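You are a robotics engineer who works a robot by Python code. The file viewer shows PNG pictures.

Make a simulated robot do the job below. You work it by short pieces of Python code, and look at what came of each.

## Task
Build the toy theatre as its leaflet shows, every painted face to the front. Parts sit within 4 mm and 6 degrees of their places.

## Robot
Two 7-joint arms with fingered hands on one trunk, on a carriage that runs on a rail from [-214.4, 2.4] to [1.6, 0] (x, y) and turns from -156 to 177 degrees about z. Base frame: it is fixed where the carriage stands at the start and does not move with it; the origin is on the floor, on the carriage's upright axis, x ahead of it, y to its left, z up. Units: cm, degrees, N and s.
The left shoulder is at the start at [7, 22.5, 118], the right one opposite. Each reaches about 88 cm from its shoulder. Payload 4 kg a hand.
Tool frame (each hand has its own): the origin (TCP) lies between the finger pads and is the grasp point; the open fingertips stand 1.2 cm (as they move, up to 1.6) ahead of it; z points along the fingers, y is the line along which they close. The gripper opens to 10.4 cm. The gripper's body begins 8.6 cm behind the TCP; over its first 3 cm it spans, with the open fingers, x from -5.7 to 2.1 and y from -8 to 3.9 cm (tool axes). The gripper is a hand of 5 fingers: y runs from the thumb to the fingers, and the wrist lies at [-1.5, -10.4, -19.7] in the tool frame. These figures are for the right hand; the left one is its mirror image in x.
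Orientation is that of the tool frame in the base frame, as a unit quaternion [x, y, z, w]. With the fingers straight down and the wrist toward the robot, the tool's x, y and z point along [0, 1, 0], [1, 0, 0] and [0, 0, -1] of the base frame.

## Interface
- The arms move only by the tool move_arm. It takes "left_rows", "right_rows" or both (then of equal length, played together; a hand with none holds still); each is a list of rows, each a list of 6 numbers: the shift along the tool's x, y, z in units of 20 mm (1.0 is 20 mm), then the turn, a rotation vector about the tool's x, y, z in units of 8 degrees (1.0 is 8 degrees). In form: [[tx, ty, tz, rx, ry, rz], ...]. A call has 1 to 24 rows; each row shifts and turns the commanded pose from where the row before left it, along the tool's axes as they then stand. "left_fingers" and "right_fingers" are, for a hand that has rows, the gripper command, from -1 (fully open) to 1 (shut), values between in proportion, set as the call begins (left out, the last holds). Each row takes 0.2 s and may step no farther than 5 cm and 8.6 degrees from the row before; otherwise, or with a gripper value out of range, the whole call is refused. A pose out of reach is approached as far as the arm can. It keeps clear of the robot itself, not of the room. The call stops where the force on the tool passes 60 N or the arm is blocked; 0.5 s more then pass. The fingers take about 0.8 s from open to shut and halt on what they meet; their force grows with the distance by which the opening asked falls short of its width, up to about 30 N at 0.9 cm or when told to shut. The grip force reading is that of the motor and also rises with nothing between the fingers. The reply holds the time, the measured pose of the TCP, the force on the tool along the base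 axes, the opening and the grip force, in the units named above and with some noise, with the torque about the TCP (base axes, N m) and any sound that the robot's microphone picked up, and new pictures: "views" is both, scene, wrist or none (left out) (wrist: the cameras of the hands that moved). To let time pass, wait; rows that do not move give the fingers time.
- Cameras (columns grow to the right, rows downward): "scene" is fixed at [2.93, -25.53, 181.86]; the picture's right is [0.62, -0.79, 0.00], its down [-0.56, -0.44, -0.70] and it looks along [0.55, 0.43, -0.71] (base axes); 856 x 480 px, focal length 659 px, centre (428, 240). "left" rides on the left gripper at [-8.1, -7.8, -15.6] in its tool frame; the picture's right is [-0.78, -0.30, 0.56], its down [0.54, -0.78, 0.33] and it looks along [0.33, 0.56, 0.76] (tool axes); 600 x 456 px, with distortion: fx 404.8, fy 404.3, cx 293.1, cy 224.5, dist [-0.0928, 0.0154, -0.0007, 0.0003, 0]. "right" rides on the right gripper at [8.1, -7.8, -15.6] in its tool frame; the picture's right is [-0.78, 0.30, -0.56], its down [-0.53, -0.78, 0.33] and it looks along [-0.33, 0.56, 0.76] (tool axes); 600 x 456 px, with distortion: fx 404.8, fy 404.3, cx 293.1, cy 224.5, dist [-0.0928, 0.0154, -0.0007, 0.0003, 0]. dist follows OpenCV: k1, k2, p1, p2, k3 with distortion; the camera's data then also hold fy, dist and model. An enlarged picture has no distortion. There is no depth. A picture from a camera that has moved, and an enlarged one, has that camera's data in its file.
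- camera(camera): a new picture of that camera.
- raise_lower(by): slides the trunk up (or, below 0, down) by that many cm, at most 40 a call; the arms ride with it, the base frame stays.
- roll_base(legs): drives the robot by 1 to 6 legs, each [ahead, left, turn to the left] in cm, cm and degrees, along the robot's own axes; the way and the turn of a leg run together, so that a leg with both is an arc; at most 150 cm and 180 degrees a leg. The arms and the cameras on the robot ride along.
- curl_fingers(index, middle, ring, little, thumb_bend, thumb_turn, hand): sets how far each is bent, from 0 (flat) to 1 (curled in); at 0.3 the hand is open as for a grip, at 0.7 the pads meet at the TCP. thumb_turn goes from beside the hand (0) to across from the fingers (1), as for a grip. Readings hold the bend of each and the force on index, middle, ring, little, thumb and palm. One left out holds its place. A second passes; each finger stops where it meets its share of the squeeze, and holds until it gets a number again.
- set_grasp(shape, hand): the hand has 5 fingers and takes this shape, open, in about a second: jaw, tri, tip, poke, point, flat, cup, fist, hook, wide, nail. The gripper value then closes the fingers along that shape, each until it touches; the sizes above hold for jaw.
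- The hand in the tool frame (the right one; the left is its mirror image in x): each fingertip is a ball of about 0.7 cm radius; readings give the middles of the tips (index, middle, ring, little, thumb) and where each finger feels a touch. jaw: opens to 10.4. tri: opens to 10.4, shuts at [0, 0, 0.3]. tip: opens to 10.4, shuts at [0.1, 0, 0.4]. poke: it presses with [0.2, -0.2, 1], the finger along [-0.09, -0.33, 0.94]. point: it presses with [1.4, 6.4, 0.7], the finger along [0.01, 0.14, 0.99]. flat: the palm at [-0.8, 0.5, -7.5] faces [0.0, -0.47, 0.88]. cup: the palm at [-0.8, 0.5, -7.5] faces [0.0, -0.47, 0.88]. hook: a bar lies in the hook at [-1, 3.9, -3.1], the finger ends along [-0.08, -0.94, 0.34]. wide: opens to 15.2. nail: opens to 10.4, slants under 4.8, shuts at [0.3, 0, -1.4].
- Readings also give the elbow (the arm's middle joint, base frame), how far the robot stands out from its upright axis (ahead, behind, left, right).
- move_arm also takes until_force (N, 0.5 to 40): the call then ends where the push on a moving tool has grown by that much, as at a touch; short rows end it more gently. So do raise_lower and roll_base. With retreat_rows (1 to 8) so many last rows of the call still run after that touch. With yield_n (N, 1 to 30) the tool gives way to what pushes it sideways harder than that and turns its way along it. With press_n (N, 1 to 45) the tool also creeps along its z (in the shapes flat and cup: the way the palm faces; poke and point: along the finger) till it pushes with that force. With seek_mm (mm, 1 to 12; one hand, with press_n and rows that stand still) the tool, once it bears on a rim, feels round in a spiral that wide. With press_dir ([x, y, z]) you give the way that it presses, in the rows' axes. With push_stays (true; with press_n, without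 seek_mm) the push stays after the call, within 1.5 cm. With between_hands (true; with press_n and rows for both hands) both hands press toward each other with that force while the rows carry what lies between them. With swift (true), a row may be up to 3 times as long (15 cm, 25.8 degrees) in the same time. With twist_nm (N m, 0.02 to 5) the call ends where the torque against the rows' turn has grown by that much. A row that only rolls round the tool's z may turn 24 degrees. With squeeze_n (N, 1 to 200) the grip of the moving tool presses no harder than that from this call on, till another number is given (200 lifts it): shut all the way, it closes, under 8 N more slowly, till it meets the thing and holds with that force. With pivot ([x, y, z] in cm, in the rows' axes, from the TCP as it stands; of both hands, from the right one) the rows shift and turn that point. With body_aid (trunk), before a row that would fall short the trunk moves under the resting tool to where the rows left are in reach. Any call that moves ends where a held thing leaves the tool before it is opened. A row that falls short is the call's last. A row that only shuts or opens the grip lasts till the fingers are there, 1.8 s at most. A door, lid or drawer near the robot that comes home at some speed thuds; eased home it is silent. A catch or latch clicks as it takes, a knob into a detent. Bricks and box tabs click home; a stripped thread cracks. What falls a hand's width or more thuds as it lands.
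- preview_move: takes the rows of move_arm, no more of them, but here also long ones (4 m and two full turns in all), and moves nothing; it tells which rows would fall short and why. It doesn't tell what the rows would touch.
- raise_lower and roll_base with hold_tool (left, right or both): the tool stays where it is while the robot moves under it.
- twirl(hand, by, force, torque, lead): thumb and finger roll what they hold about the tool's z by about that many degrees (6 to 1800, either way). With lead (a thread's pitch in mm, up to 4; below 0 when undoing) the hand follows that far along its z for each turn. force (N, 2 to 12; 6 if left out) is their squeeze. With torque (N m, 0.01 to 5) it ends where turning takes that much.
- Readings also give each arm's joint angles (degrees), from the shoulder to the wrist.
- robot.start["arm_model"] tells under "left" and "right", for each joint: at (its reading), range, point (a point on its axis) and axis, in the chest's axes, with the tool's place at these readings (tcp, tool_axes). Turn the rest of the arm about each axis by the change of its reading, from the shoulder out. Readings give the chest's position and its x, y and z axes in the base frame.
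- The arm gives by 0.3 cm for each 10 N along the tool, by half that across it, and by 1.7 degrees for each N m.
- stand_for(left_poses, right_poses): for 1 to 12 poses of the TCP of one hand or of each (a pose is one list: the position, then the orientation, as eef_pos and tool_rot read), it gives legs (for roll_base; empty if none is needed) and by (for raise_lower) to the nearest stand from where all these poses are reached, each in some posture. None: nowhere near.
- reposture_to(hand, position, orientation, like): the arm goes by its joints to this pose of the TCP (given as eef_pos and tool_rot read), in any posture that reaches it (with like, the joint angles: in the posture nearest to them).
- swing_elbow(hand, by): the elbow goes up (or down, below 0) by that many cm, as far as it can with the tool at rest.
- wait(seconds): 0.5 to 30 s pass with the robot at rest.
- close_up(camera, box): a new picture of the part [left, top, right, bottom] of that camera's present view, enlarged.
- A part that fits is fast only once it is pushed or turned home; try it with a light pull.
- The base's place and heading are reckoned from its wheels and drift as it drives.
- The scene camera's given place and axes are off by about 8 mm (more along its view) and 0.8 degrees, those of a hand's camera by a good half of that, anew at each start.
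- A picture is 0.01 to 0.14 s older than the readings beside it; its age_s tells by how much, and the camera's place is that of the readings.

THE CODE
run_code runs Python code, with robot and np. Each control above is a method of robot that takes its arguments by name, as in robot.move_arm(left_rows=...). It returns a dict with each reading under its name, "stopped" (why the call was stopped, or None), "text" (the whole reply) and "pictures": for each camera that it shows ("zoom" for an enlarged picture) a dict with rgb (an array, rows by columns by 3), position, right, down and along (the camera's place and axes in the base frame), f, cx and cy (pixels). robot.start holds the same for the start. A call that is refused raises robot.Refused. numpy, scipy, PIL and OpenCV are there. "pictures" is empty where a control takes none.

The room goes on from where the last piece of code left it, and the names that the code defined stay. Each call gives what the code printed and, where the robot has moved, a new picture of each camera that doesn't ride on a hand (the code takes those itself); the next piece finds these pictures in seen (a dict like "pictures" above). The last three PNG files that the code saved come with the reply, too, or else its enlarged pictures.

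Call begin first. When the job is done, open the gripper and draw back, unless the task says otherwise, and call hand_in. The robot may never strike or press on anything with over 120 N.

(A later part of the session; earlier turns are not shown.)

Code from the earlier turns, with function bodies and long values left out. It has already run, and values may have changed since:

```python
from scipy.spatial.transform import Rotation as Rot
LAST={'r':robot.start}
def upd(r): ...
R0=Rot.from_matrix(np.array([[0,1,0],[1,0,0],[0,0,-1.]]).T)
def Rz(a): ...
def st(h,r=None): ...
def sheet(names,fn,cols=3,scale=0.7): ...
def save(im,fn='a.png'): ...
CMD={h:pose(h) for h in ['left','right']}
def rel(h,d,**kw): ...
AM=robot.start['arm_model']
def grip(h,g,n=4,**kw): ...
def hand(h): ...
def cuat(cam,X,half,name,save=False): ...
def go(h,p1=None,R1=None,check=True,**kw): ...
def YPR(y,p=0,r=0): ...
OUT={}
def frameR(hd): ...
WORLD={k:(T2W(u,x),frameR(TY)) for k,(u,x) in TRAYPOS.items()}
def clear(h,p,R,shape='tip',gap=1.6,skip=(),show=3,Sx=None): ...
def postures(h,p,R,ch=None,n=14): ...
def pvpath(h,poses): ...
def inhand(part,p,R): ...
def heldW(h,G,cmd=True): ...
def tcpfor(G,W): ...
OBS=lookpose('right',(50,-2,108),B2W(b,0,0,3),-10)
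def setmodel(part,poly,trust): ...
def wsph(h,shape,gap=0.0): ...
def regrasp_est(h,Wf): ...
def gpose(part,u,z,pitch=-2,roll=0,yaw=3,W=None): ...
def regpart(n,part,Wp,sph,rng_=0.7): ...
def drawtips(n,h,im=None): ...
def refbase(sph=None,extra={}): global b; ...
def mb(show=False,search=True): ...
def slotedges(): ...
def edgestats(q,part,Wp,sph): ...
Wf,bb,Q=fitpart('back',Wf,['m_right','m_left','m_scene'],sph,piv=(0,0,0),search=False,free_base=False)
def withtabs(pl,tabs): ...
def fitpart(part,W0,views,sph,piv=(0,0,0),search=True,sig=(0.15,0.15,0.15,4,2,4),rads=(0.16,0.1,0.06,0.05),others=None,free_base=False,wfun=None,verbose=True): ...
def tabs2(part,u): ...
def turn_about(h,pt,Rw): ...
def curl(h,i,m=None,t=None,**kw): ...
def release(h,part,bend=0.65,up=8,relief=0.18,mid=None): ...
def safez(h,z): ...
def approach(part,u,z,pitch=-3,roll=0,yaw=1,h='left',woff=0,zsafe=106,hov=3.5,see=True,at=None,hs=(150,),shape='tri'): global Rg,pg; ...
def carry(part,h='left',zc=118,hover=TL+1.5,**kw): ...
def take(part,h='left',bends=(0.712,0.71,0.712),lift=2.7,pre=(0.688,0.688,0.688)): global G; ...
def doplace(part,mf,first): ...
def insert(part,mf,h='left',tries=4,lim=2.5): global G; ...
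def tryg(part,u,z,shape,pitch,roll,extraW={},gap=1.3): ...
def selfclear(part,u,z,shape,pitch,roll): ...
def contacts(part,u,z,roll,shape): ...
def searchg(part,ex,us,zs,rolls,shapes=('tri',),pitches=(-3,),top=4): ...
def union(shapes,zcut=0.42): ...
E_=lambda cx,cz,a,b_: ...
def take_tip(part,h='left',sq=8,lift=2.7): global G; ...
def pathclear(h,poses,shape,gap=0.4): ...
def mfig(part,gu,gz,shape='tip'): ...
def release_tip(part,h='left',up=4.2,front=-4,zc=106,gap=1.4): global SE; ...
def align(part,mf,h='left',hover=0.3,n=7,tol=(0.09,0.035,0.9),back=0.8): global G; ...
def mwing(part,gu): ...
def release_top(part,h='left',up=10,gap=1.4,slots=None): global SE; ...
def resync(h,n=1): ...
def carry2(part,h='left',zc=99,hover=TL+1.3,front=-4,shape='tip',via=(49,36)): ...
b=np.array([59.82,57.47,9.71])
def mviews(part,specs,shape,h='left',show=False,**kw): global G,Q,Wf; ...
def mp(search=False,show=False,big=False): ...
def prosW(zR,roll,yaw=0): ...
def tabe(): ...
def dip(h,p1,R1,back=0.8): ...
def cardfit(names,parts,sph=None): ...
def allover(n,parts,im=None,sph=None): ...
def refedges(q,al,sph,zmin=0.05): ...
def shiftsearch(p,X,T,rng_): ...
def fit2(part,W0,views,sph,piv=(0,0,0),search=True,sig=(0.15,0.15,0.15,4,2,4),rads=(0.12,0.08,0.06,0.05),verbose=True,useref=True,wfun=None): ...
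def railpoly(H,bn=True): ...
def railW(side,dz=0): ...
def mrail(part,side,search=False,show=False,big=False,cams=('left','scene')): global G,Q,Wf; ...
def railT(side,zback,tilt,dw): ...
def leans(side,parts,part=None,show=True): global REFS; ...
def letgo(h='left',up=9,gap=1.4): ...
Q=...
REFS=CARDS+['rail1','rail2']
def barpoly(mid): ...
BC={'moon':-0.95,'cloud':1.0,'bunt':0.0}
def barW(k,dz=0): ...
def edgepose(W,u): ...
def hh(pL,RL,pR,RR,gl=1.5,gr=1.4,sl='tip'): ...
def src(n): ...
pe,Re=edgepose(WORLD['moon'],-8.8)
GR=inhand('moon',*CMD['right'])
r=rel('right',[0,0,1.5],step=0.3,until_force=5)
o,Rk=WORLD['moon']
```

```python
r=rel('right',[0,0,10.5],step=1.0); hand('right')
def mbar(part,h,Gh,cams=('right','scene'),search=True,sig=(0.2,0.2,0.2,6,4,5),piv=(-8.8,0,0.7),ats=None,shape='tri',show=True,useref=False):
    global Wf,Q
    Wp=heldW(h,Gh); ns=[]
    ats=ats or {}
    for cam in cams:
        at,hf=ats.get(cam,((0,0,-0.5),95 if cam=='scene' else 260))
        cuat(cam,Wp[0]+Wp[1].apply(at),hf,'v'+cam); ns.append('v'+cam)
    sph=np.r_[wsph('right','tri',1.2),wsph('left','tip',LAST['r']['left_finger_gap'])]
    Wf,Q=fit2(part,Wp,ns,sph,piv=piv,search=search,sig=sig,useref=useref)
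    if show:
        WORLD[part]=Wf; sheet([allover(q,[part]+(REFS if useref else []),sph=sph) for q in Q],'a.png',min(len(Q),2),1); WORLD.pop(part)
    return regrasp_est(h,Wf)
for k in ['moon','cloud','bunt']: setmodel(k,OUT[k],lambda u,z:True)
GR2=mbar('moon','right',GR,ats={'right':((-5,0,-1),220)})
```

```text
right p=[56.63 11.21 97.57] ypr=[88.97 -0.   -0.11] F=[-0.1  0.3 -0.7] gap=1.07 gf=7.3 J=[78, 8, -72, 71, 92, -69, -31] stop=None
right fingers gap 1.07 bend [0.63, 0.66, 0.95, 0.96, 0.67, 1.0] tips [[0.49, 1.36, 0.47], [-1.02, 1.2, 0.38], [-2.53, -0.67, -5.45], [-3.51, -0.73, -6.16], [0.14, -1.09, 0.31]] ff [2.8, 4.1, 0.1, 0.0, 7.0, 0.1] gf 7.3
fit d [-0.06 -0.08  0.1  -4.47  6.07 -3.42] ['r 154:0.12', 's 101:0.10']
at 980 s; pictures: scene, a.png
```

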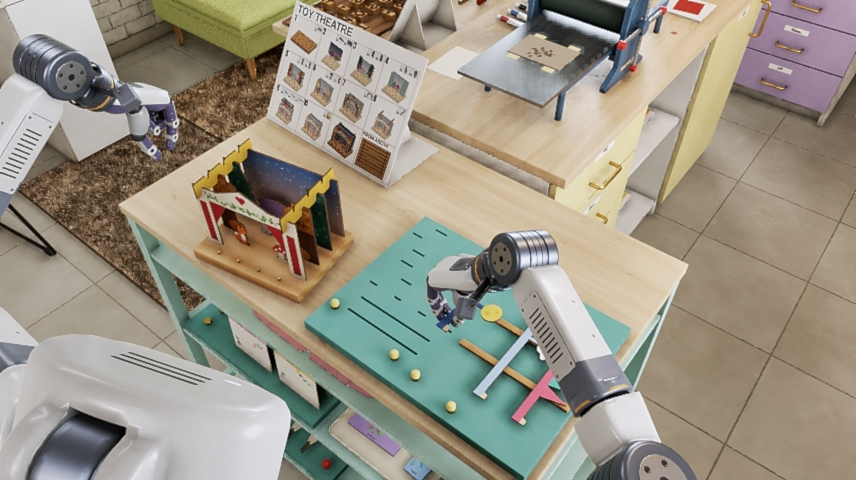

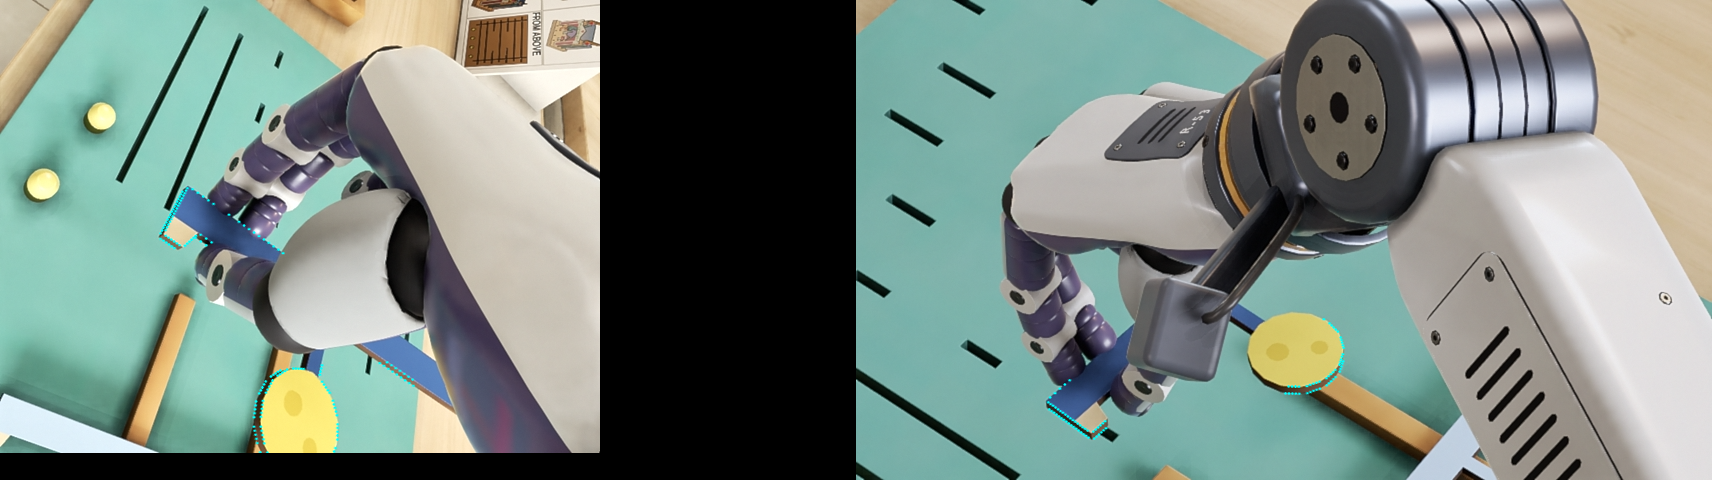

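```python
GR=GR2
print(AM['left']['range']); print(AM['right']['range'])
for pos,hd in [((58,12,104),30),((56,12,104),45),((60,14,103),35),((62,14,103),30)]:
    W=(np.array(pos,float),frameR(hd)); pR,RR=tcpfor(GR,W); pL,RL=gpose('moon',BC['moon'],0.75,-4,0,2,W=W)
    print(pos,hd,'pR',pR.round(1),hh(pL,RL,pR,RR))
    for o_ in postures('right',pR,RR,n=5)[:2]: print('  R',round(o_[0],2),o_[1].round(),o_[2].round(1))
    for o_ in postures('left',pL,RL,n=5)[:2]: print('  L',round(o_[0],2),o_[1].round(),o_[2].round(1))
    print('  ',pvpath('right',[(CMD['right'][0]+[0,0,5],CMD['right'][1]),(pR,RR)]))
```

```text
[[-66.0, 170.0], [-23.0, 147.0], [-147.0, 147.0], [2.0, 144.0], [-164.0, 164.0], [-115.0, 115.0], [-172.0, 172.0]]
[[-66.0, 170.0], [-23.0, 147.0], [-147.0, 147.0], [2.0, 144.0], [-164.0, 164.0], [-115.0, 115.0], [-172.0, 172.0]]
(58, 12, 104) 30 pR [ 53.2  19.6 104.6] (np.float64(2.63), array([ 0. , -2.6, -1.8]), array([-4.4,  1.7, -4.8]))
  R 0.02 [ 38.   5. -73.  88.  73.  47. -58.] [ 28.2 -23.3  91.4]
  R 0.03 [ 24.  -2. -56.  88.  47.  33. -45.] [ 21.7 -19.6  87.5]
  L 0.09 [ 114.   29. -108.  106.   69.  -91.  108.] [ 35.4  37.3 129.8]
  L 0.09 [ 117.   28. -112.  106. -109.   87.  -70.] [ 34.9  36.7 131.4]
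   every row is in reach
(56, 12, 104) 45 pR [ 49.4  18.1 104.6] (np.float64(2.63), array([ 0. , -2.6, -1.8]), array([-4.4,  1.7, -4.8]))
  R 0.01 [ 35.  12. -70.  95.  58.  38. -36.] [ 27.  -27.5  91. ]
  R 0.01 [ 27.   8. -60.  95.  40.  30. -25.] [ 23.2 -25.4  88.3]
  L 0.11 [ 122.   21. -118.  105.  -99.   92.  -55.] [ 35.   33.3 134.3]
  L 0.13 [ 120.   22. -115.  105.   79.  -94.  124.] [ 35.4  33.8 133.2]
   every row is in reach
(60, 14, 103) 35 pR [ 54.6  21.1 103.6] (np.float64(2.63), array([ 0. , -2.6, -1.8]), array([-4.4,  1.7, -4.8]))
  R 0.02 [ 41.   3. -74.  82.  68.  46. -47.] [ 29.6 -22.5  92.6]
  R 0.39 [  10.  -21.  -29.   82.  148.  -32. -164.] [14.4 -9.3 87.5]
  L 0.09 [ 111.   29. -109.  102.   68.  -91.  109.] [ 35.7  37.5 128.7]
  L 0.1 [ 115.   28. -113.  102. -110.   88.  -70.] [ 35.3  36.9 130.5]
   every row is in reach
(62, 14, 103) 30 pR [ 57.2  21.6 103.6] (np.float64(2.63), array([ 0. , -2.6, -1.8]), array([-4.4,  1.7, -4.8]))
  R 0.03 [ 43.   0. -75.  76.  72.  50. -51.] [ 30.6 -20.6  93.6]
  R 0.07 [ 51.   2. -86.  76. -97. -58. 127.] [ 33.5 -21.3  96.7]
  L 0.07 [ 108.   30. -105.   99.   64.  -89.  101.] [ 36.   38.1 126.9]
  L 0.09 [ 112.   29. -111.   99. -113.   85.  -77.] [ 35.6  37.5 129.1]
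   every row is in reach
at 980 s; pictures: scene
```

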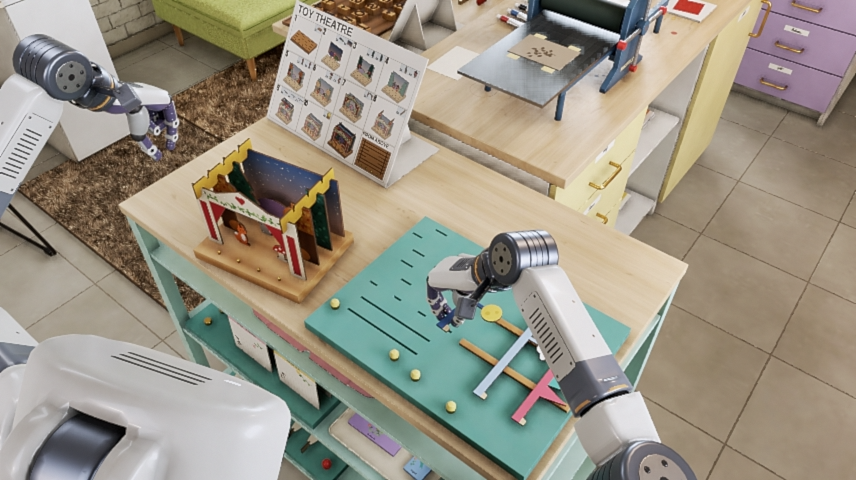

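```python
WH=(np.array([60,14,104.]),frameR(30))
def standpath(Gh,W1,n=6):
    o0,Ra=heldW('right',Gh); ux=Ra.apply([1,0,0]); y0=np.degrees(np.arctan2(ux[1],ux[0])); ux1=W1[1].apply([1,0,0]); y1=np.degrees(np.arctan2(ux1[1],ux1[0]))
    A=Rz(y0).inv()*Ra; Bq=Rz(y1).inv()*W1[1]; rv=(Bq*A.inv()).as_rotvec(); p0=CMD['right'][0]; p1=tcpfor(Gh,W1)[0]; out=[]
    for t in np.linspace(0,1,n+1)[1:]:
        Rb=Rz(y0+(y1-y0)*t)*Rot.from_rotvec(rv*t)*A; out.append((p0+(p1-p0)*t,Rb*Gh[1].inv()))
    return out
rel('right',[0,0,5],verbose=False)
path=standpath(GR,WH); print(pvpath('right',path))
for p_,R_ in path:
    go('right',p_,R_,step=1.5,astep=4,verbose=False); print(LAST['r']['right_finger forces'],np.round(LAST['r']['right_joint angles']))
resync('right'); print(st('right'))
GR2=mbar('moon','right',GR,ats={'right':((-5,0,-1),220)},search=True,sig=(0.15,0.15,0.15,3,3,3))
```

```text
every row is in reach
[2.9, 4.0, 0.0, 0.0, 7.0, 0.0] [ 76.  14. -67.  83.  88. -56. -20.]
[3.1, 4.0, 0.0, 0.0, 7.0, 0.1] [ 67.  19. -66.  94.  74. -38.  -8.]
[3.1, 3.9, 0.0, 0.0, 7.0, 0.0] [ 53.  17. -60. 101.  44. -27.   8.]
[3.1, 3.9, 0.0, 0.0, 7.1, 0.0] [ 34.   7. -49. 101.  19. -17.   8.]
[3.1, 3.8, 0.0, 0.0, 7.0, 0.0] [ 20.  -6. -42.  95.   4.   2.  -0.]
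[3.1, 3.8, 0.0, 0.0, 7.0, 0.0] [ 34.  -2. -65.  81.  61.  41. -50.]
right p=[ 55.2   21.66 104.49] ypr=[ 158.67  -82.56 -125.11] F=[ 0.  -0.1 -0.1] gap=1.08 gf=7.0 J=[34, -2, -65, 81, 61, 41, -50] stop=None
fit d [-0.01  0.01  0.03 -0.42  2.53 -1.3 ] ['r 149:0.16', 's 321:0.11']
at 992 s; pictures: scene, a.png
```

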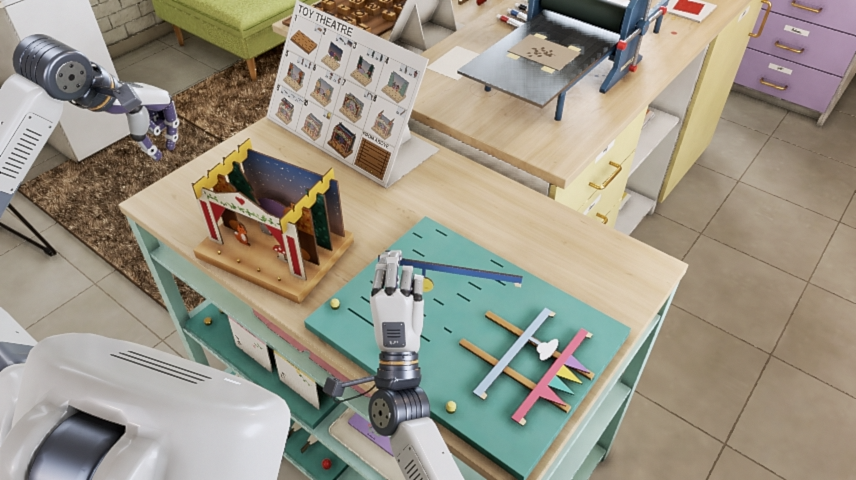

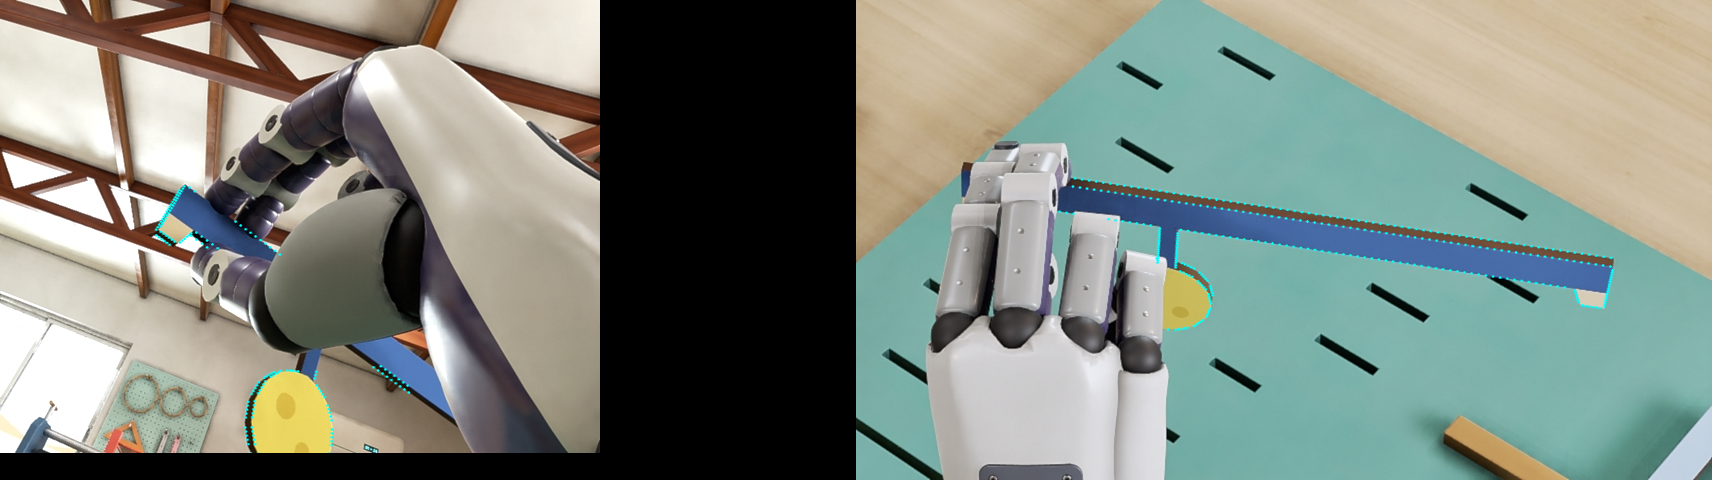

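```python
GR=GR2
pR,RR=tcpfor(GR,WH); go('right',pR,RR,step=0.5,astep=1.5)
resync('left')
pL,RL=gpose('moon',BC['moon'],0.75,-4,0,2,W=WH)
print(pvpath('left',[(np.array([54,36,118.]),YPR(25,-4)),(pL+[0,0,10],RL),(pL+[0,0,4],RL),(pL,RL)]))
for dz in [10,6,4,2,0]: print(dz,hh(pL+[0,0,dz],RL,pR,RR))
go('left',np.array([54,36,118.]),YPR(25,-4),verbose=False); go('left',pL+[0,0,10],RL); resync('left'); go('left',pL+[0,0,4],RL,step=1); resync('left')
GR2=mbar('moon','right',GR,cams=('left','scene','right'),ats={'right':((-5,0,-1),220),'left':((-1,0,0),260)},search=False,sig=(0.15,0.15,0.15,2,2,2))
print(hand('left'))
```

```text
right p=[ 55.23  21.54 104.4 ] ypr=[ 152.    -80.18 -117.06] F=[ 0.9 -0.2 -0.6] gap=1.08 gf=7.4 J=[35, 0, -66, 81, 60, 40, -49] stop=None
resync left [-0.07 -0.3  -0.07] 0.2
every row is in reach
10 (np.float64(8.06), array([ 0. , -1.5,  0.3]), array([-4.4,  1.7, -4.8]))
6 (np.float64(4.97), array([ 0. , -1.5,  0.3]), array([-4.4,  1.7, -4.8]))
4 (np.float64(3.89), array([ 0. , -1.5,  0.3]), array([-4.4,  1.7, -4.8]))
2 (np.float64(3.08), array([ 0. , -2.2, -1.1]), array([-4.4,  1.7, -4.8]))
0 (np.float64(2.54), array([ 0. , -2.8, -2.9]), array([-4.4,  1.7, -4.8]))
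left p=[ 59.53  14.99 115.25] ypr=[31.84 -3.78  0.27] F=[0.6 0.1 0.4] gap=1.36 gf=0.1 J=[121, 30, -104, 98, 76, -94, 94] stop=None
resync left [0.02 0.21 0.13] 0.37
left p=[ 59.61  14.75 109.02] ypr=[32.21 -4.32 -0.23] F=[ 1.2  0.7 -0.2] gap=1.36 gf=0.1 J=[116, 31, -107, 102, 71, -90, 102] stop=None
fit d [ 0.07  0.03 -0.01 -0.05 -0.02 -0.19] ['l 275:0.07', 's 323:0.11', 'r 111:0.22']
left tip gap 1.36 bend [0.63, 0.93, 0.95, 0.96, 0.64, 1.0] tips [[-0.06, 1.38, 0.38], [0.78, -0.34, -4.78], [2.47, -0.76, -5.52], [3.56, -0.79, -6.19], [0.05, -1.45, 0.33]] ff [0.0, 0.1, 0.0, 0.0, 0.0, 0.0] gf 0.1
None
at 1000 s; pictures: scene, a.png
```

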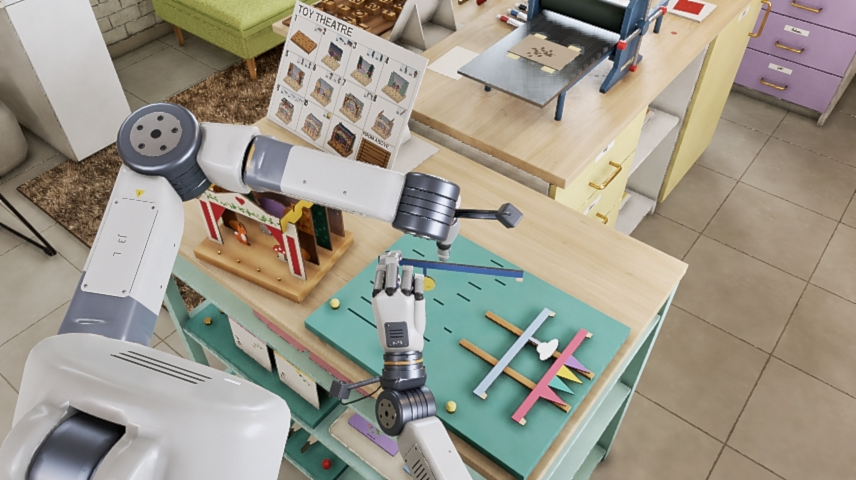

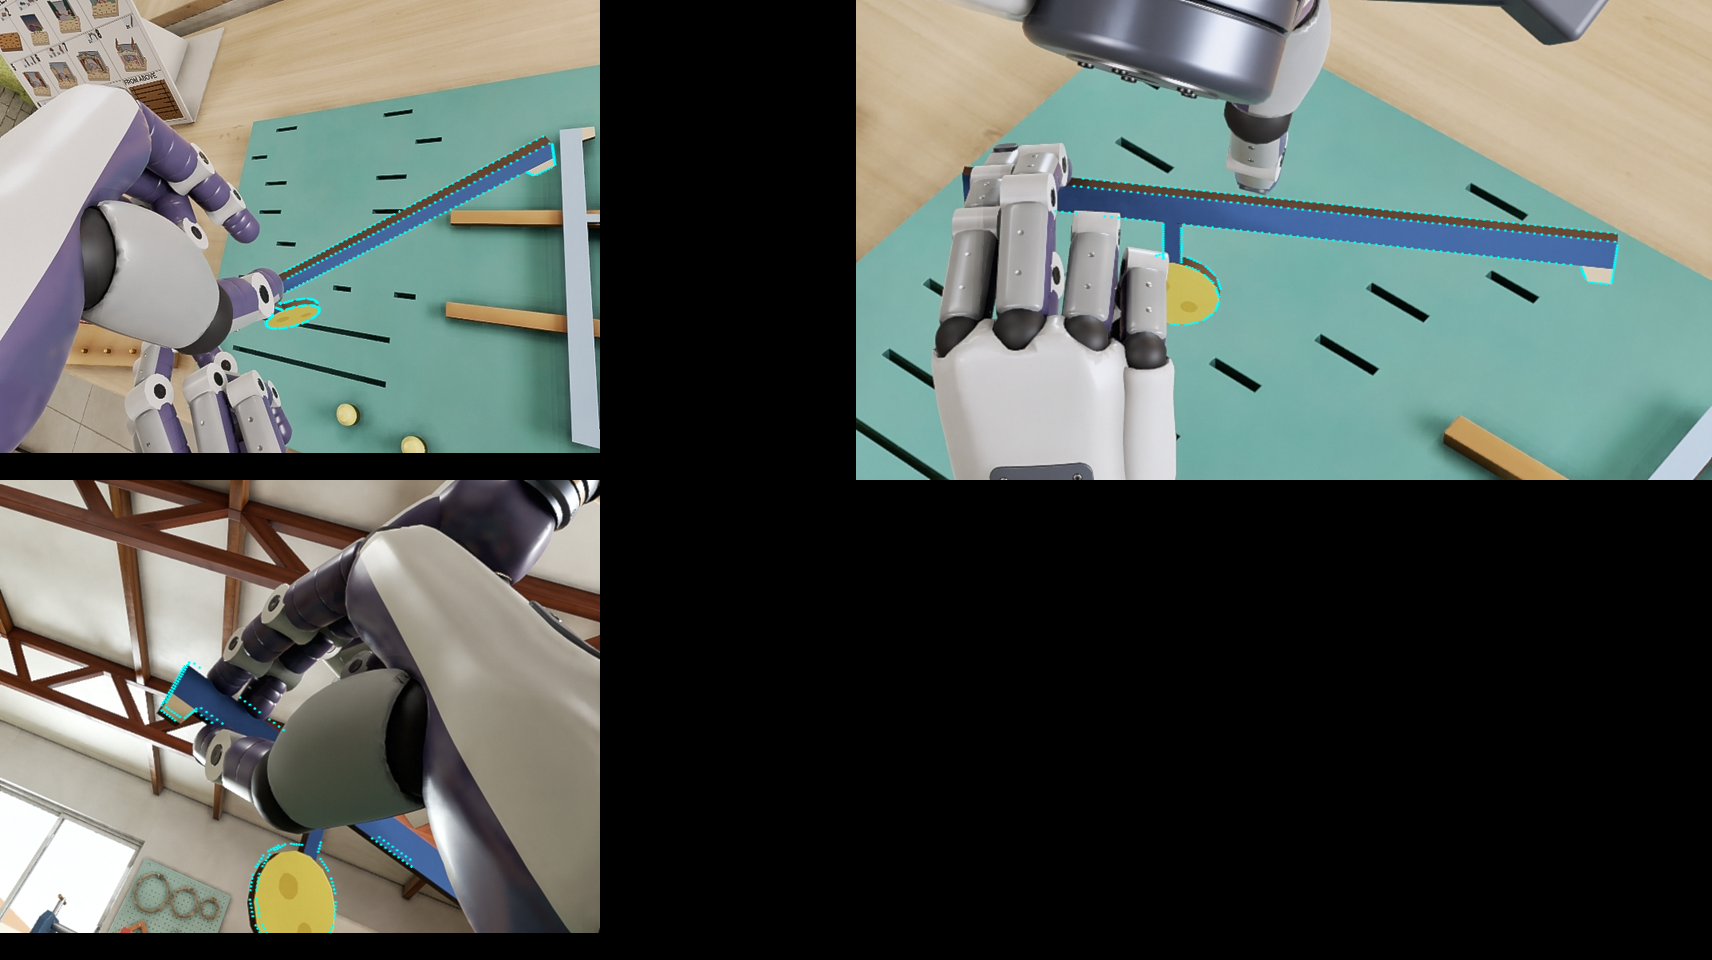

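```python
GR=GR2; Wb=heldW('right',GR)
pL,RL=gpose('moon',BC['moon'],0.75,-4,0,2,W=Wb)
go('left',pL+[0,0,3],RL,step=0.5,verbose=False)
r=go('left',pL,RL,step=0.4,until_force=2); print(LAST['r']['left_finger forces'],LAST['r']['right_finger forces'])
cuat('left',Wb[0]+Wb[1].apply([BC['moon'],0,0.7]),100,'v0'); cuat('scene',Wb[0]+Wb[1].apply([BC['moon'],0,0.7]),40,'v1')
WORLD['moon']=Wb; sheet([drawtips(n,'left',allover(n,['moon'])) for n in ['v0','v1']],'a.png',2,1); WORLD.pop('moon');
```

```text
left p=[ 59.54  14.65 105.01] ypr=[32.21 -4.32 -0.23] F=[-0.3 -0.1 -0.1] gap=1.36 gf=0.0 J=[113, 30, -109, 103, 68, -88, 105] stop=None
[0.1, 0.1, 0.0, 0.1, 0.0, 0.0] [3.2, 3.7, 0.0, 0.0, 7.0, 0.0]
at 1003 s; pictures: scene, a.png
```

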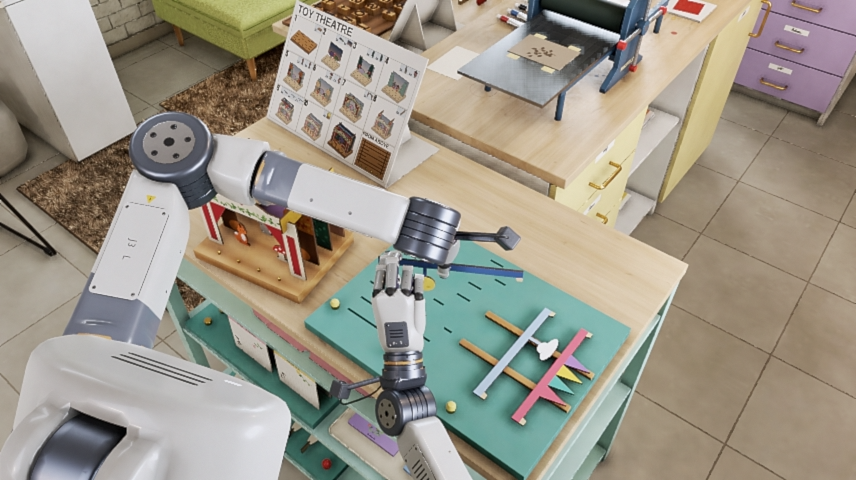

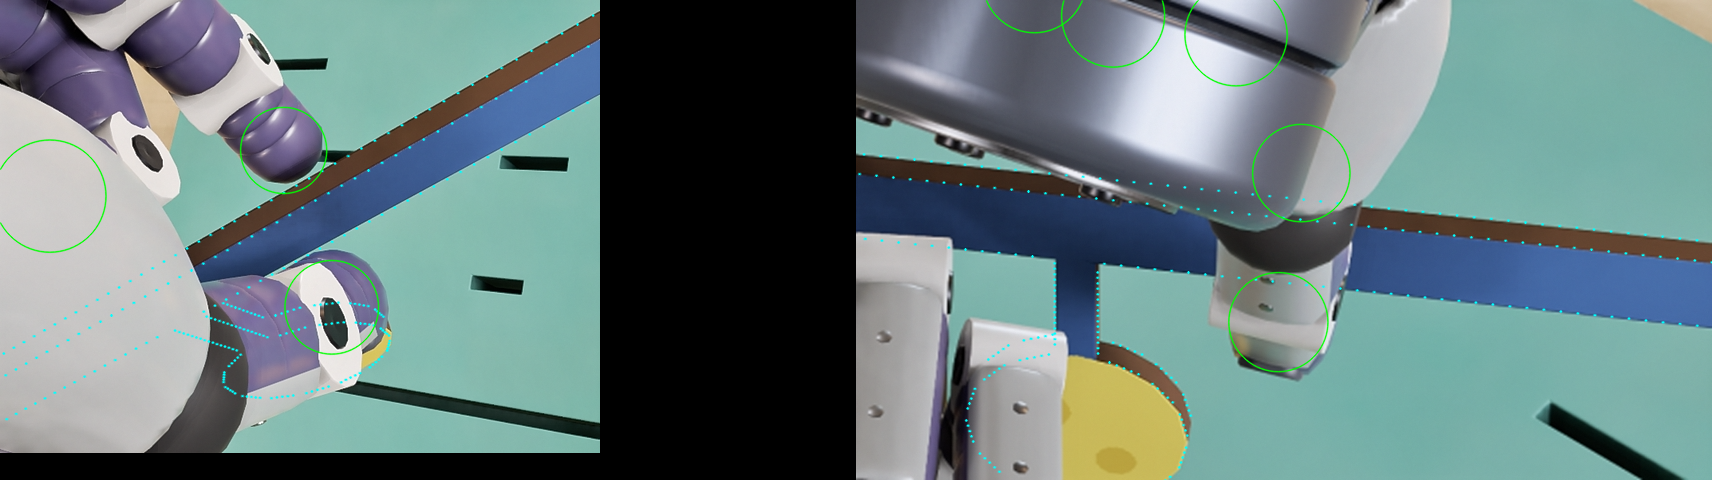

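```python
grip('left',0,7,squeeze_n=10); print(st('left')); hand('left'); hand('right')
lf=LAST['r']['left_finger forces']
assert lf[0]>4 and lf[4]>4
WORLD['moon']=Wb; G=inhand('moon',*CMD['left']); WORLD.pop('moon')
curl('right',0.65,0.65,0.652); hand('right'); curl('right',0.6,0.6,0.605); hand('right'); hand('left')
G2=mbar('moon','left',G,cams=('left','scene'),ats={'left':((2,0,0),260)},search=True,sig=(0.15,0.15,0.15,4,3,3),piv=(BC['moon'],0,0.75))
```

```text
left p=[ 59.53  14.67 105.04] ypr=[32.21 -4.32 -0.23] F=[0.  0.7 0.2] gap=0.08 gf=10.6 J=[113, 30, -109, 104, 68, -88, 105] stop=None
left tip gap 0.08 bend [0.7, 1.0, 1.0, 1.0, 0.68, 1.0] tips [[-0.34, 0.44, 0.42], [0.83, -0.3, -5.8], [2.54, -0.47, -6.46], [3.78, -0.53, -7.04], [-0.08, -0.79, 0.32]] ff [8.6, 0.0, 0.0, 0.1, 8.9, 0.1] gf 10.6
right fingers gap 1.08 bend [0.63, 0.66, 0.95, 0.96, 0.67, 1.0] tips [[0.49, 1.36, 0.47], [-1.02, 1.2, 0.38], [-2.53, -0.67, -5.45], [-3.51, -0.73, -6.16], [0.14, -1.09, 0.31]] ff [3.0, 4.1, 0.1, 0.0, 7.0, 0.0] gf 7.3
right fingers gap 1.5 bend [0.64, 0.65, 0.95, 0.96, 0.63, 1.0] tips [[0.69, 1.4, 0.37], [-1.16, 1.41, 0.29], [-2.53, -0.67, -5.45], [-3.51, -0.73, -6.16], [-0.05, -1.52, 0.32]] ff [0.0, 0.1, 0.0, 0.0, 0.0, 0.0] gf 0.0
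right fingers gap 2.66 bend [0.6, 0.6, 0.95, 0.96, 0.6, 1.0] tips [[0.63, 1.92, 0.41], [-1.07, 1.94, 0.28], [-2.53, -0.67, -5.45], [-3.51, -0.73, -6.16], [-0.13, -2.09, 0.24]] ff [0.1, 0.1, 0.1, 0.0, 0.0, 0.0] gf 0.0
left tip gap 0.08 bend [0.7, 1.0, 1.0, 1.0, 0.68, 1.0] tips [[-0.34, 0.44, 0.42], [0.83, -0.3, -5.8], [2.54, -0.47, -6.46], [3.71, -0.5, -7.05], [-0.08, -0.79, 0.32]] ff [9.0, 0.0, 0.1, 0.1, 8.9, 0.0] gf 10.3
fit d [ 0.13 -0.05 -0.07 -1.88 -1.23 -5.72] ['l 211:0.05', 's 214:0.11']
at 1007 s; pictures: scene, a.png
```

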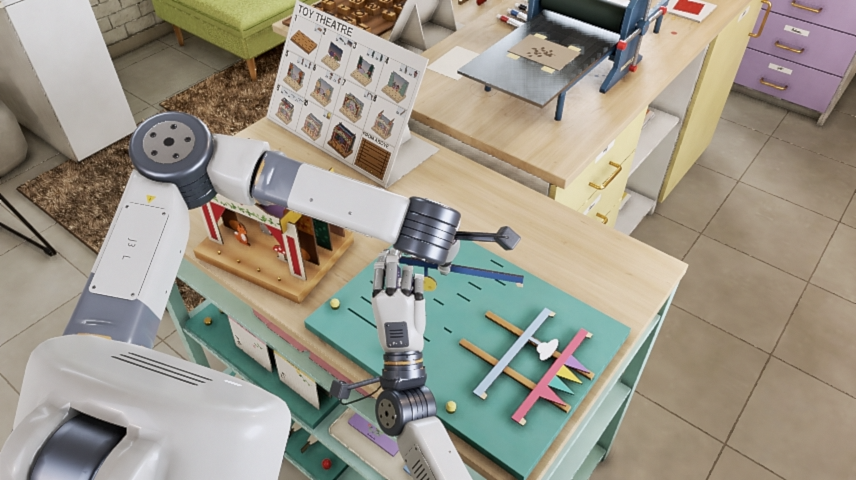

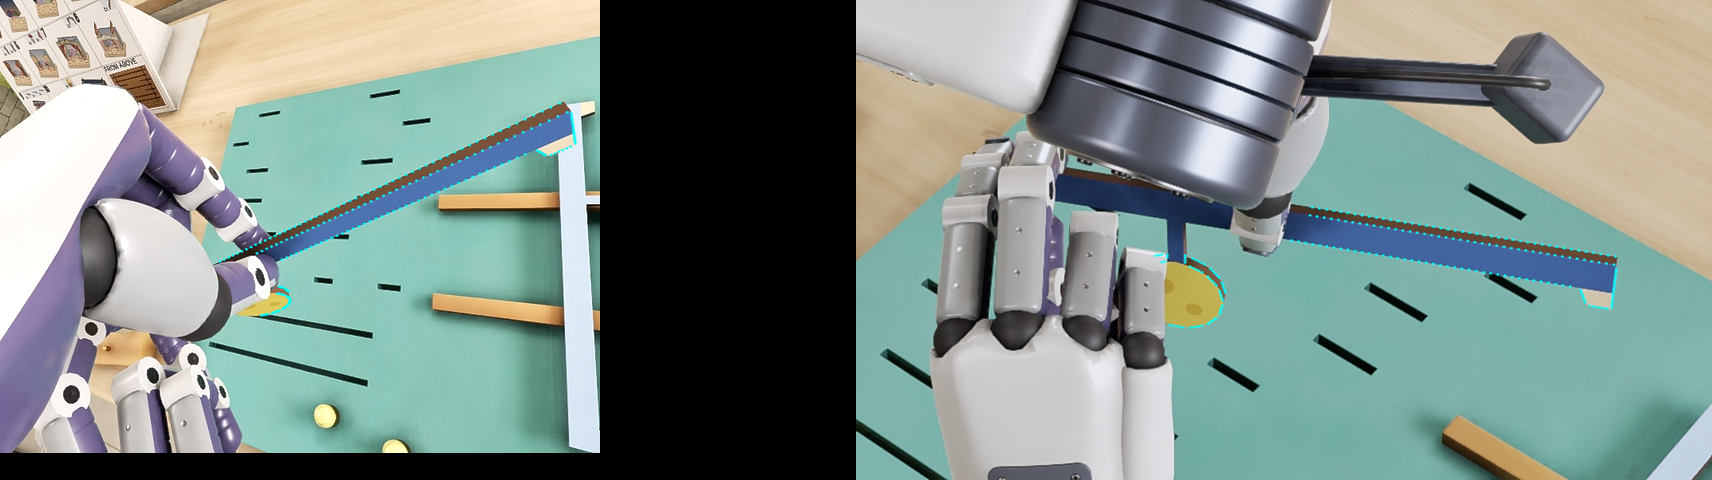

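```python
G=G2
r=rel('right',CMD['right'][1].apply([0,0,-7]),step=0.7,until_force=3); hand('left')
pt,Rt=tcpfor(G,barW('moon')); print(pt,(Rt*R0.inv()).as_euler('ZYX',degrees=True), clear('left',pt,Rt,'tip',0.4), clear('left',pt,Rt,'tip',1.4))
for o_ in postures('left',pt,Rt,n=5)[:3]: print('  L',round(o_[0],2),o_[1].round(),o_[2].round(1))
print(pvpath('left',[(CMD['left'][0]+[0,0,8],CMD['left'][1]),(pt+[0,0,11],Rt),(pt,Rt)]))
print(OBS[0],(OBS[1]*R0.inv()).as_euler('ZYX',degrees=True))
```

```text
right p=[ 49.62  17.42 103.99] ypr=[ 151.88  -80.43 -117.15] F=[0.3 0.9 1. ] gap=2.66 gf=0.0 J=[27, 7, -66, 96, 60, 38, -56] stop=None
left tip gap 0.09 bend [0.7, 1.0, 1.0, 1.0, 0.69, 1.0] tips [[-0.32, 0.64, 0.37], [0.83, -0.3, -5.8], [2.54, -0.47, -6.46], [3.71, -0.5, -7.05], [-0.34, -0.84, 0.31]] ff [9.0, 0.1, 0.0, 0.0, 8.9, 0.0] gf 10.3
[ 64.07  59.29 101.1 ] [17.33 -5.97  1.07] ([(0.92, 'back', [0.0, 0.9, 0.4]), (5.9, 'rail1', [4.4, 1.7, -4.8]), (6.22, 'firL', [0.0, -1.0, 0.3])], 99.92) ([(0.66, 'back', [0.0, 1.4, 0.4]), (5.9, 'rail1', [4.4, 1.7, -4.8]), (6.2, 'firL', [0.0, -1.4, 0.3])], 99.87)
  L 0.0 [ 70.  69. -57.  70.  65. -59.  17.] [ 20.4  53.5 114.4]
  L 0.08 [103.   5. 106.  70. 112.  57. 110.] [ 39.9  27.5 125.4]
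  L 0.1 [-48. 121.  23.  70. 104. -30.  21.] [ 21.6  51.3 128.8]
every row is in reach
[ 60.86  13.19 102.01] [ 95.73 -36.74 -14.68]
at 1010 s; pictures: scene
```

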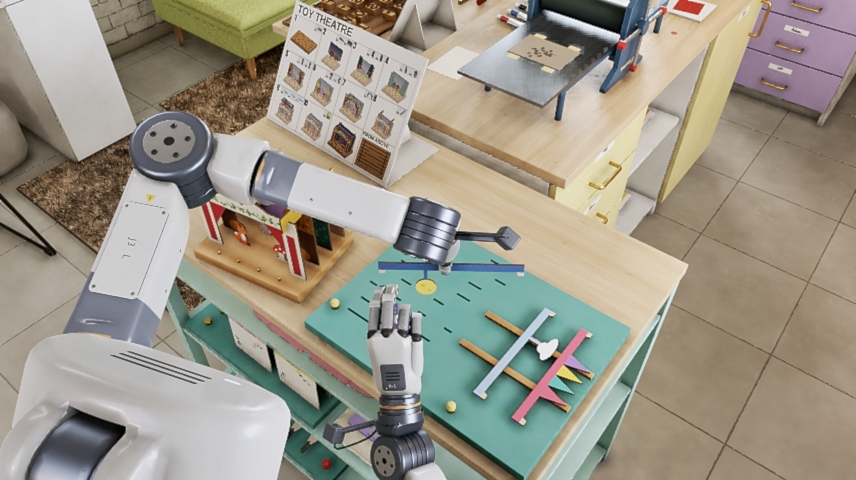

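```python
def tipsL(): 
    r=LAST['r']; return r['left_fingertips'][0],r['left_fingertips'][4],r['left_finger forces'][0],r['left_finger forces'][4]
rel('left',[0,0,8],step=1.5,verbose=False); print(tipsL())
go('left',np.array([62,36,113.]),Rz(-6)*CMD['left'][1],step=2,verbose=False); print(tipsL())
go('left',pt+[0,0,11],Rt,step=2); resync('left'); print(tipsL())
# right hand to the observer pose
print(pvpath('right',[(np.array([52,10,106.]),YPR(100,-60,-20)),OBS]))
G2=mbar('moon','left',G,cams=('left','scene'),ats={'left':((2,0,0),260)},search=True,sig=(0.15,0.15,0.15,4,3,5),piv=(BC['moon'],0,0.75),useref=True)
```

```text
([-0.13, 0.61, 0.45], [-0.2, -0.86, 0.25], 9.4, 9.3)
([-0.08, 0.47, 0.34], [-0.04, -0.76, 0.19], 9.2, 9.2)
left p=[ 63.92  59.17 112.09] ypr=[17.64 -6.2   0.84] F=[ 0.  -0.4 -0.6] gap=0.05 gf=9.6 J=[116, 68, -107, 66, 83, -59, 17] stop=None
resync left [-0.12 -0.15  0.02] 0.57
([-0.08, 0.47, 0.34], [0.05, -0.81, 0.25], 9.1, 9.1)
every row is in reach
fit d [-0.29 -0.07  0.13 -1.9   1.66  1.34] ['l 211:0.08 693:0.10', 's 405:0.13 426:0.15']
at 1018 s; pictures: scene, a.png
```

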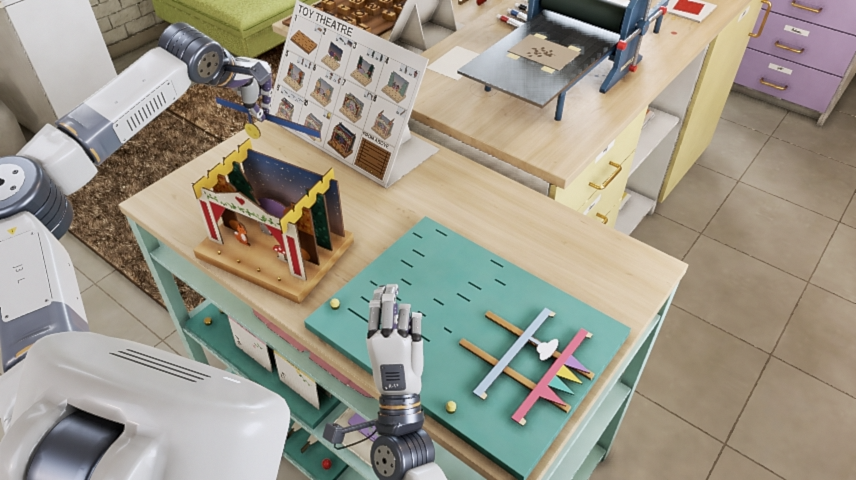

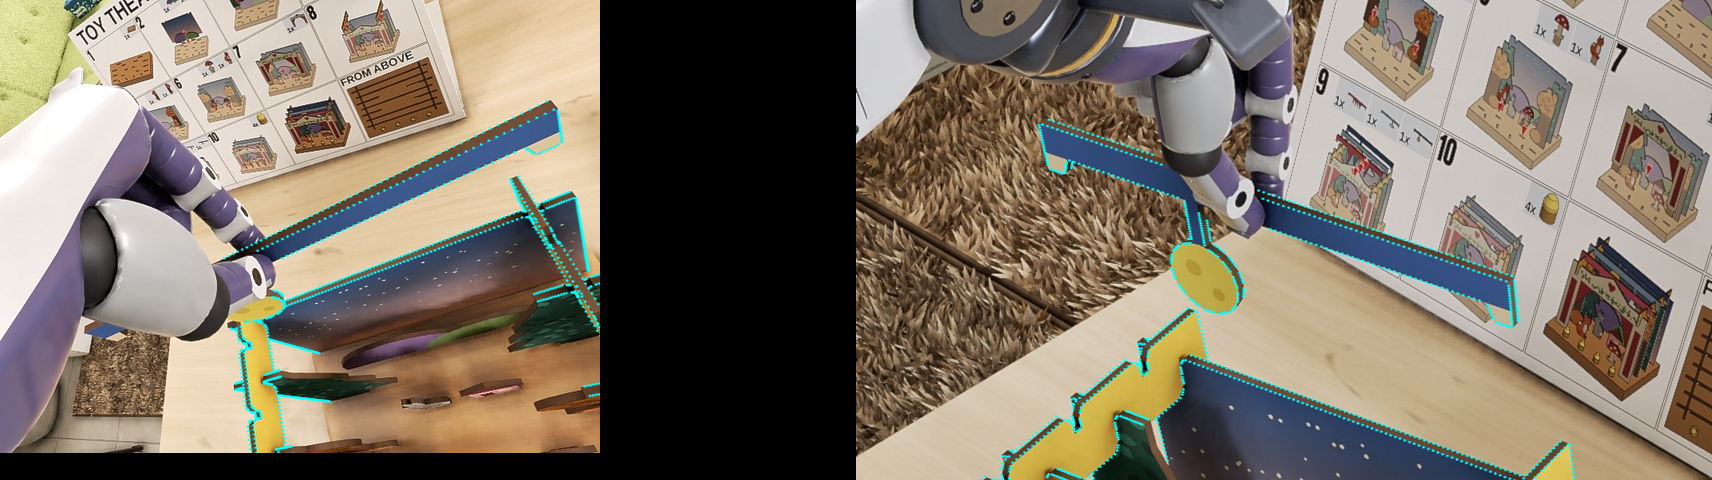

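```python
G=G2
go('right',np.array([52,10,106.]),YPR(100,-60,-20),verbose=False); go('right',*OBS); resync('right')
def barerr(k,Wf):
    Rb=frameR(b[2]); Wt=barW(k)
    pts=[Rb.inv().apply(Wf[0]+Wf[1].apply([u,0,0])-(Wt[0]+Wt[1].apply([u,0,0]))) for u in (-10,10)]
    print(k,'err L',pts[0].round(2),'R',pts[1].round(2),'rot',np.degrees((Wt[1].inv()*Wf[1]).as_rotvec()).round(1)); return pts
for i in range(3):
    upd(robot.wait(seconds=0.5))
    G2=mbar('moon','left',G,cams=('left','scene'),ats={'left':((2,0,0),260)},search=(i==0),sig=(0.15,0.15,0.15,3,2,3),piv=(BC['moon'],0,0.75),useref=True,show=(i==2)); G=G2
    barerr('moon',Wf); print(tipsL())
```

```text
right p=[ 60.88  13.25 102.07] ypr=[ 95.75 -36.83 -14.64] F=[0.4 0.2 0. ] gap=2.66 gf=0.2 J=[104, 12, -128, 74, 41, 33, 50] stop=None
fit d [-0.04  0.01 -0.03 -0.05 -0.16  0.29] ['l 212:0.09 691:0.11', 's 412:0.14 408:0.16']
moon err L [-0.21 -0.56 11.34] R [-0.23  0.16 10.85] rot [-1.6  1.4  2.1]
([-0.08, 0.47, 0.34], [0.05, -0.81, 0.25], 9.2, 9.2)
fit d [ 0.   -0.    0.01 -0.02 -0.01 -0.  ] ['l 213:0.09 693:0.11', 's 411:0.12 408:0.16']
moon err L [-0.21 -0.56 11.34] R [-0.23  0.15 10.86] rot [-1.6  1.4  2.1]
([-0.08, 0.47, 0.34], [0.05, -0.81, 0.25], 9.1, 9.2)
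fit d [ 0.01 -0.    0.01  0.01  0.01  0.  ] ['l 213:0.09 692:0.11', 's 411:0.12 408:0.16']
moon err L [-0.2  -0.56 11.35] R [-0.22  0.15 10.86] rot [-1.6  1.4  2.1]
([-0.08, 0.47, 0.34], [0.05, -0.81, 0.25], 9.2, 9.2)
at 1023 s; pictures: scene, a.png
```

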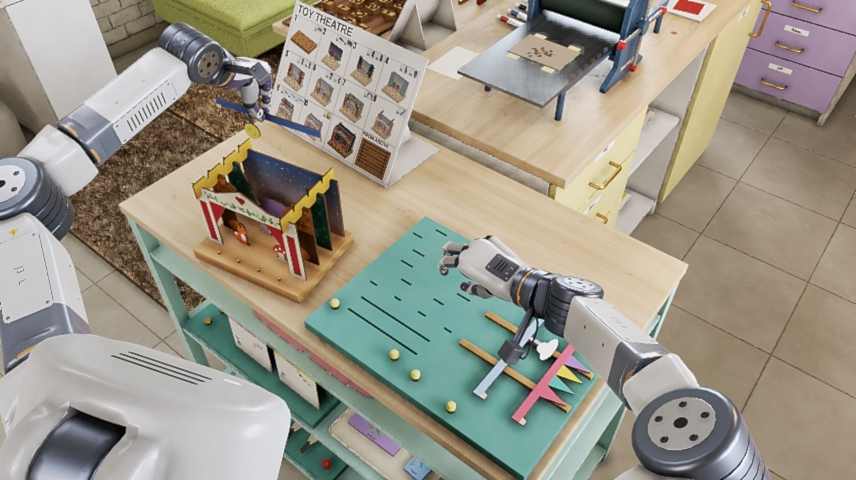

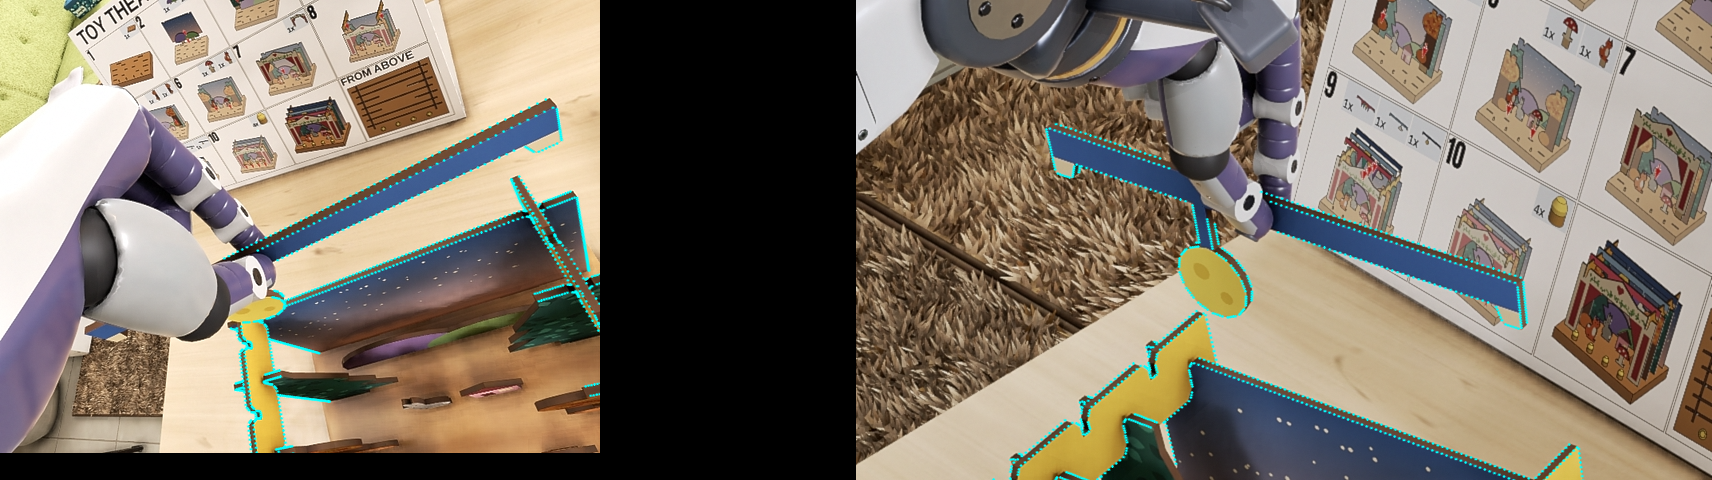

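```python
def mb(k,show=False,search=False,cams=('left','scene')):
    global G
    G=mbar(k,'left',G,cams=cams,ats={'left':((2,0,0),260),'right':((3,0,0),90)},search=search,sig=(0.15,0.15,0.15,3,2,3),piv=(BC[k],0,0.75),useref=True,show=show)
    if not show: save(np.zeros((8,8,3),np.uint8))
    return barerr(k,Wf)
k='moon'
p_,R_=tcpfor(G,barW(k,6.5)); go('left',p_,R_,step=1,astep=1.5,verbose=False); mb(k)
p_,R_=tcpfor(G,barW(k,2.6)); r=go('left',p_,R_,step=0.5,until_force=2); print(tipsL()); mb(k,True)
```

```text
fit d [ 0.07 -0.02 -0.1   0.49 -0.36  1.1 ] ['l 214:0.09 616:0.10', 's 390:0.15 710:0.20']
moon err L [ 0.08 -0.19  6.34] R [0.08 0.19 6.47] rot [ 0.5 -0.4  1.1]
left p=[ 64.14  59.04 103.57] ypr=[14.76 -7.   -0.25] F=[ 0.7 -0.1 -1.4] gap=0.0 gf=9.8 J=[108, 71, -110, 69, 85, -47, 16] stop=None
([-0.08, 0.47, 0.34], [-0.03, -0.78, 0.28], 9.3, 9.4)
fit d [ 0.07 -0.02  0.04  0.05 -0.05  0.18] ['l 219:0.10 431:0.13', 's 380:0.14 905:0.20']
moon err L [ 0.07 -0.05  2.63] R [0.07 0.01 2.65] rot [ 0.1 -0.1  0.2]
at 1027 s; pictures: scene, a.png
```

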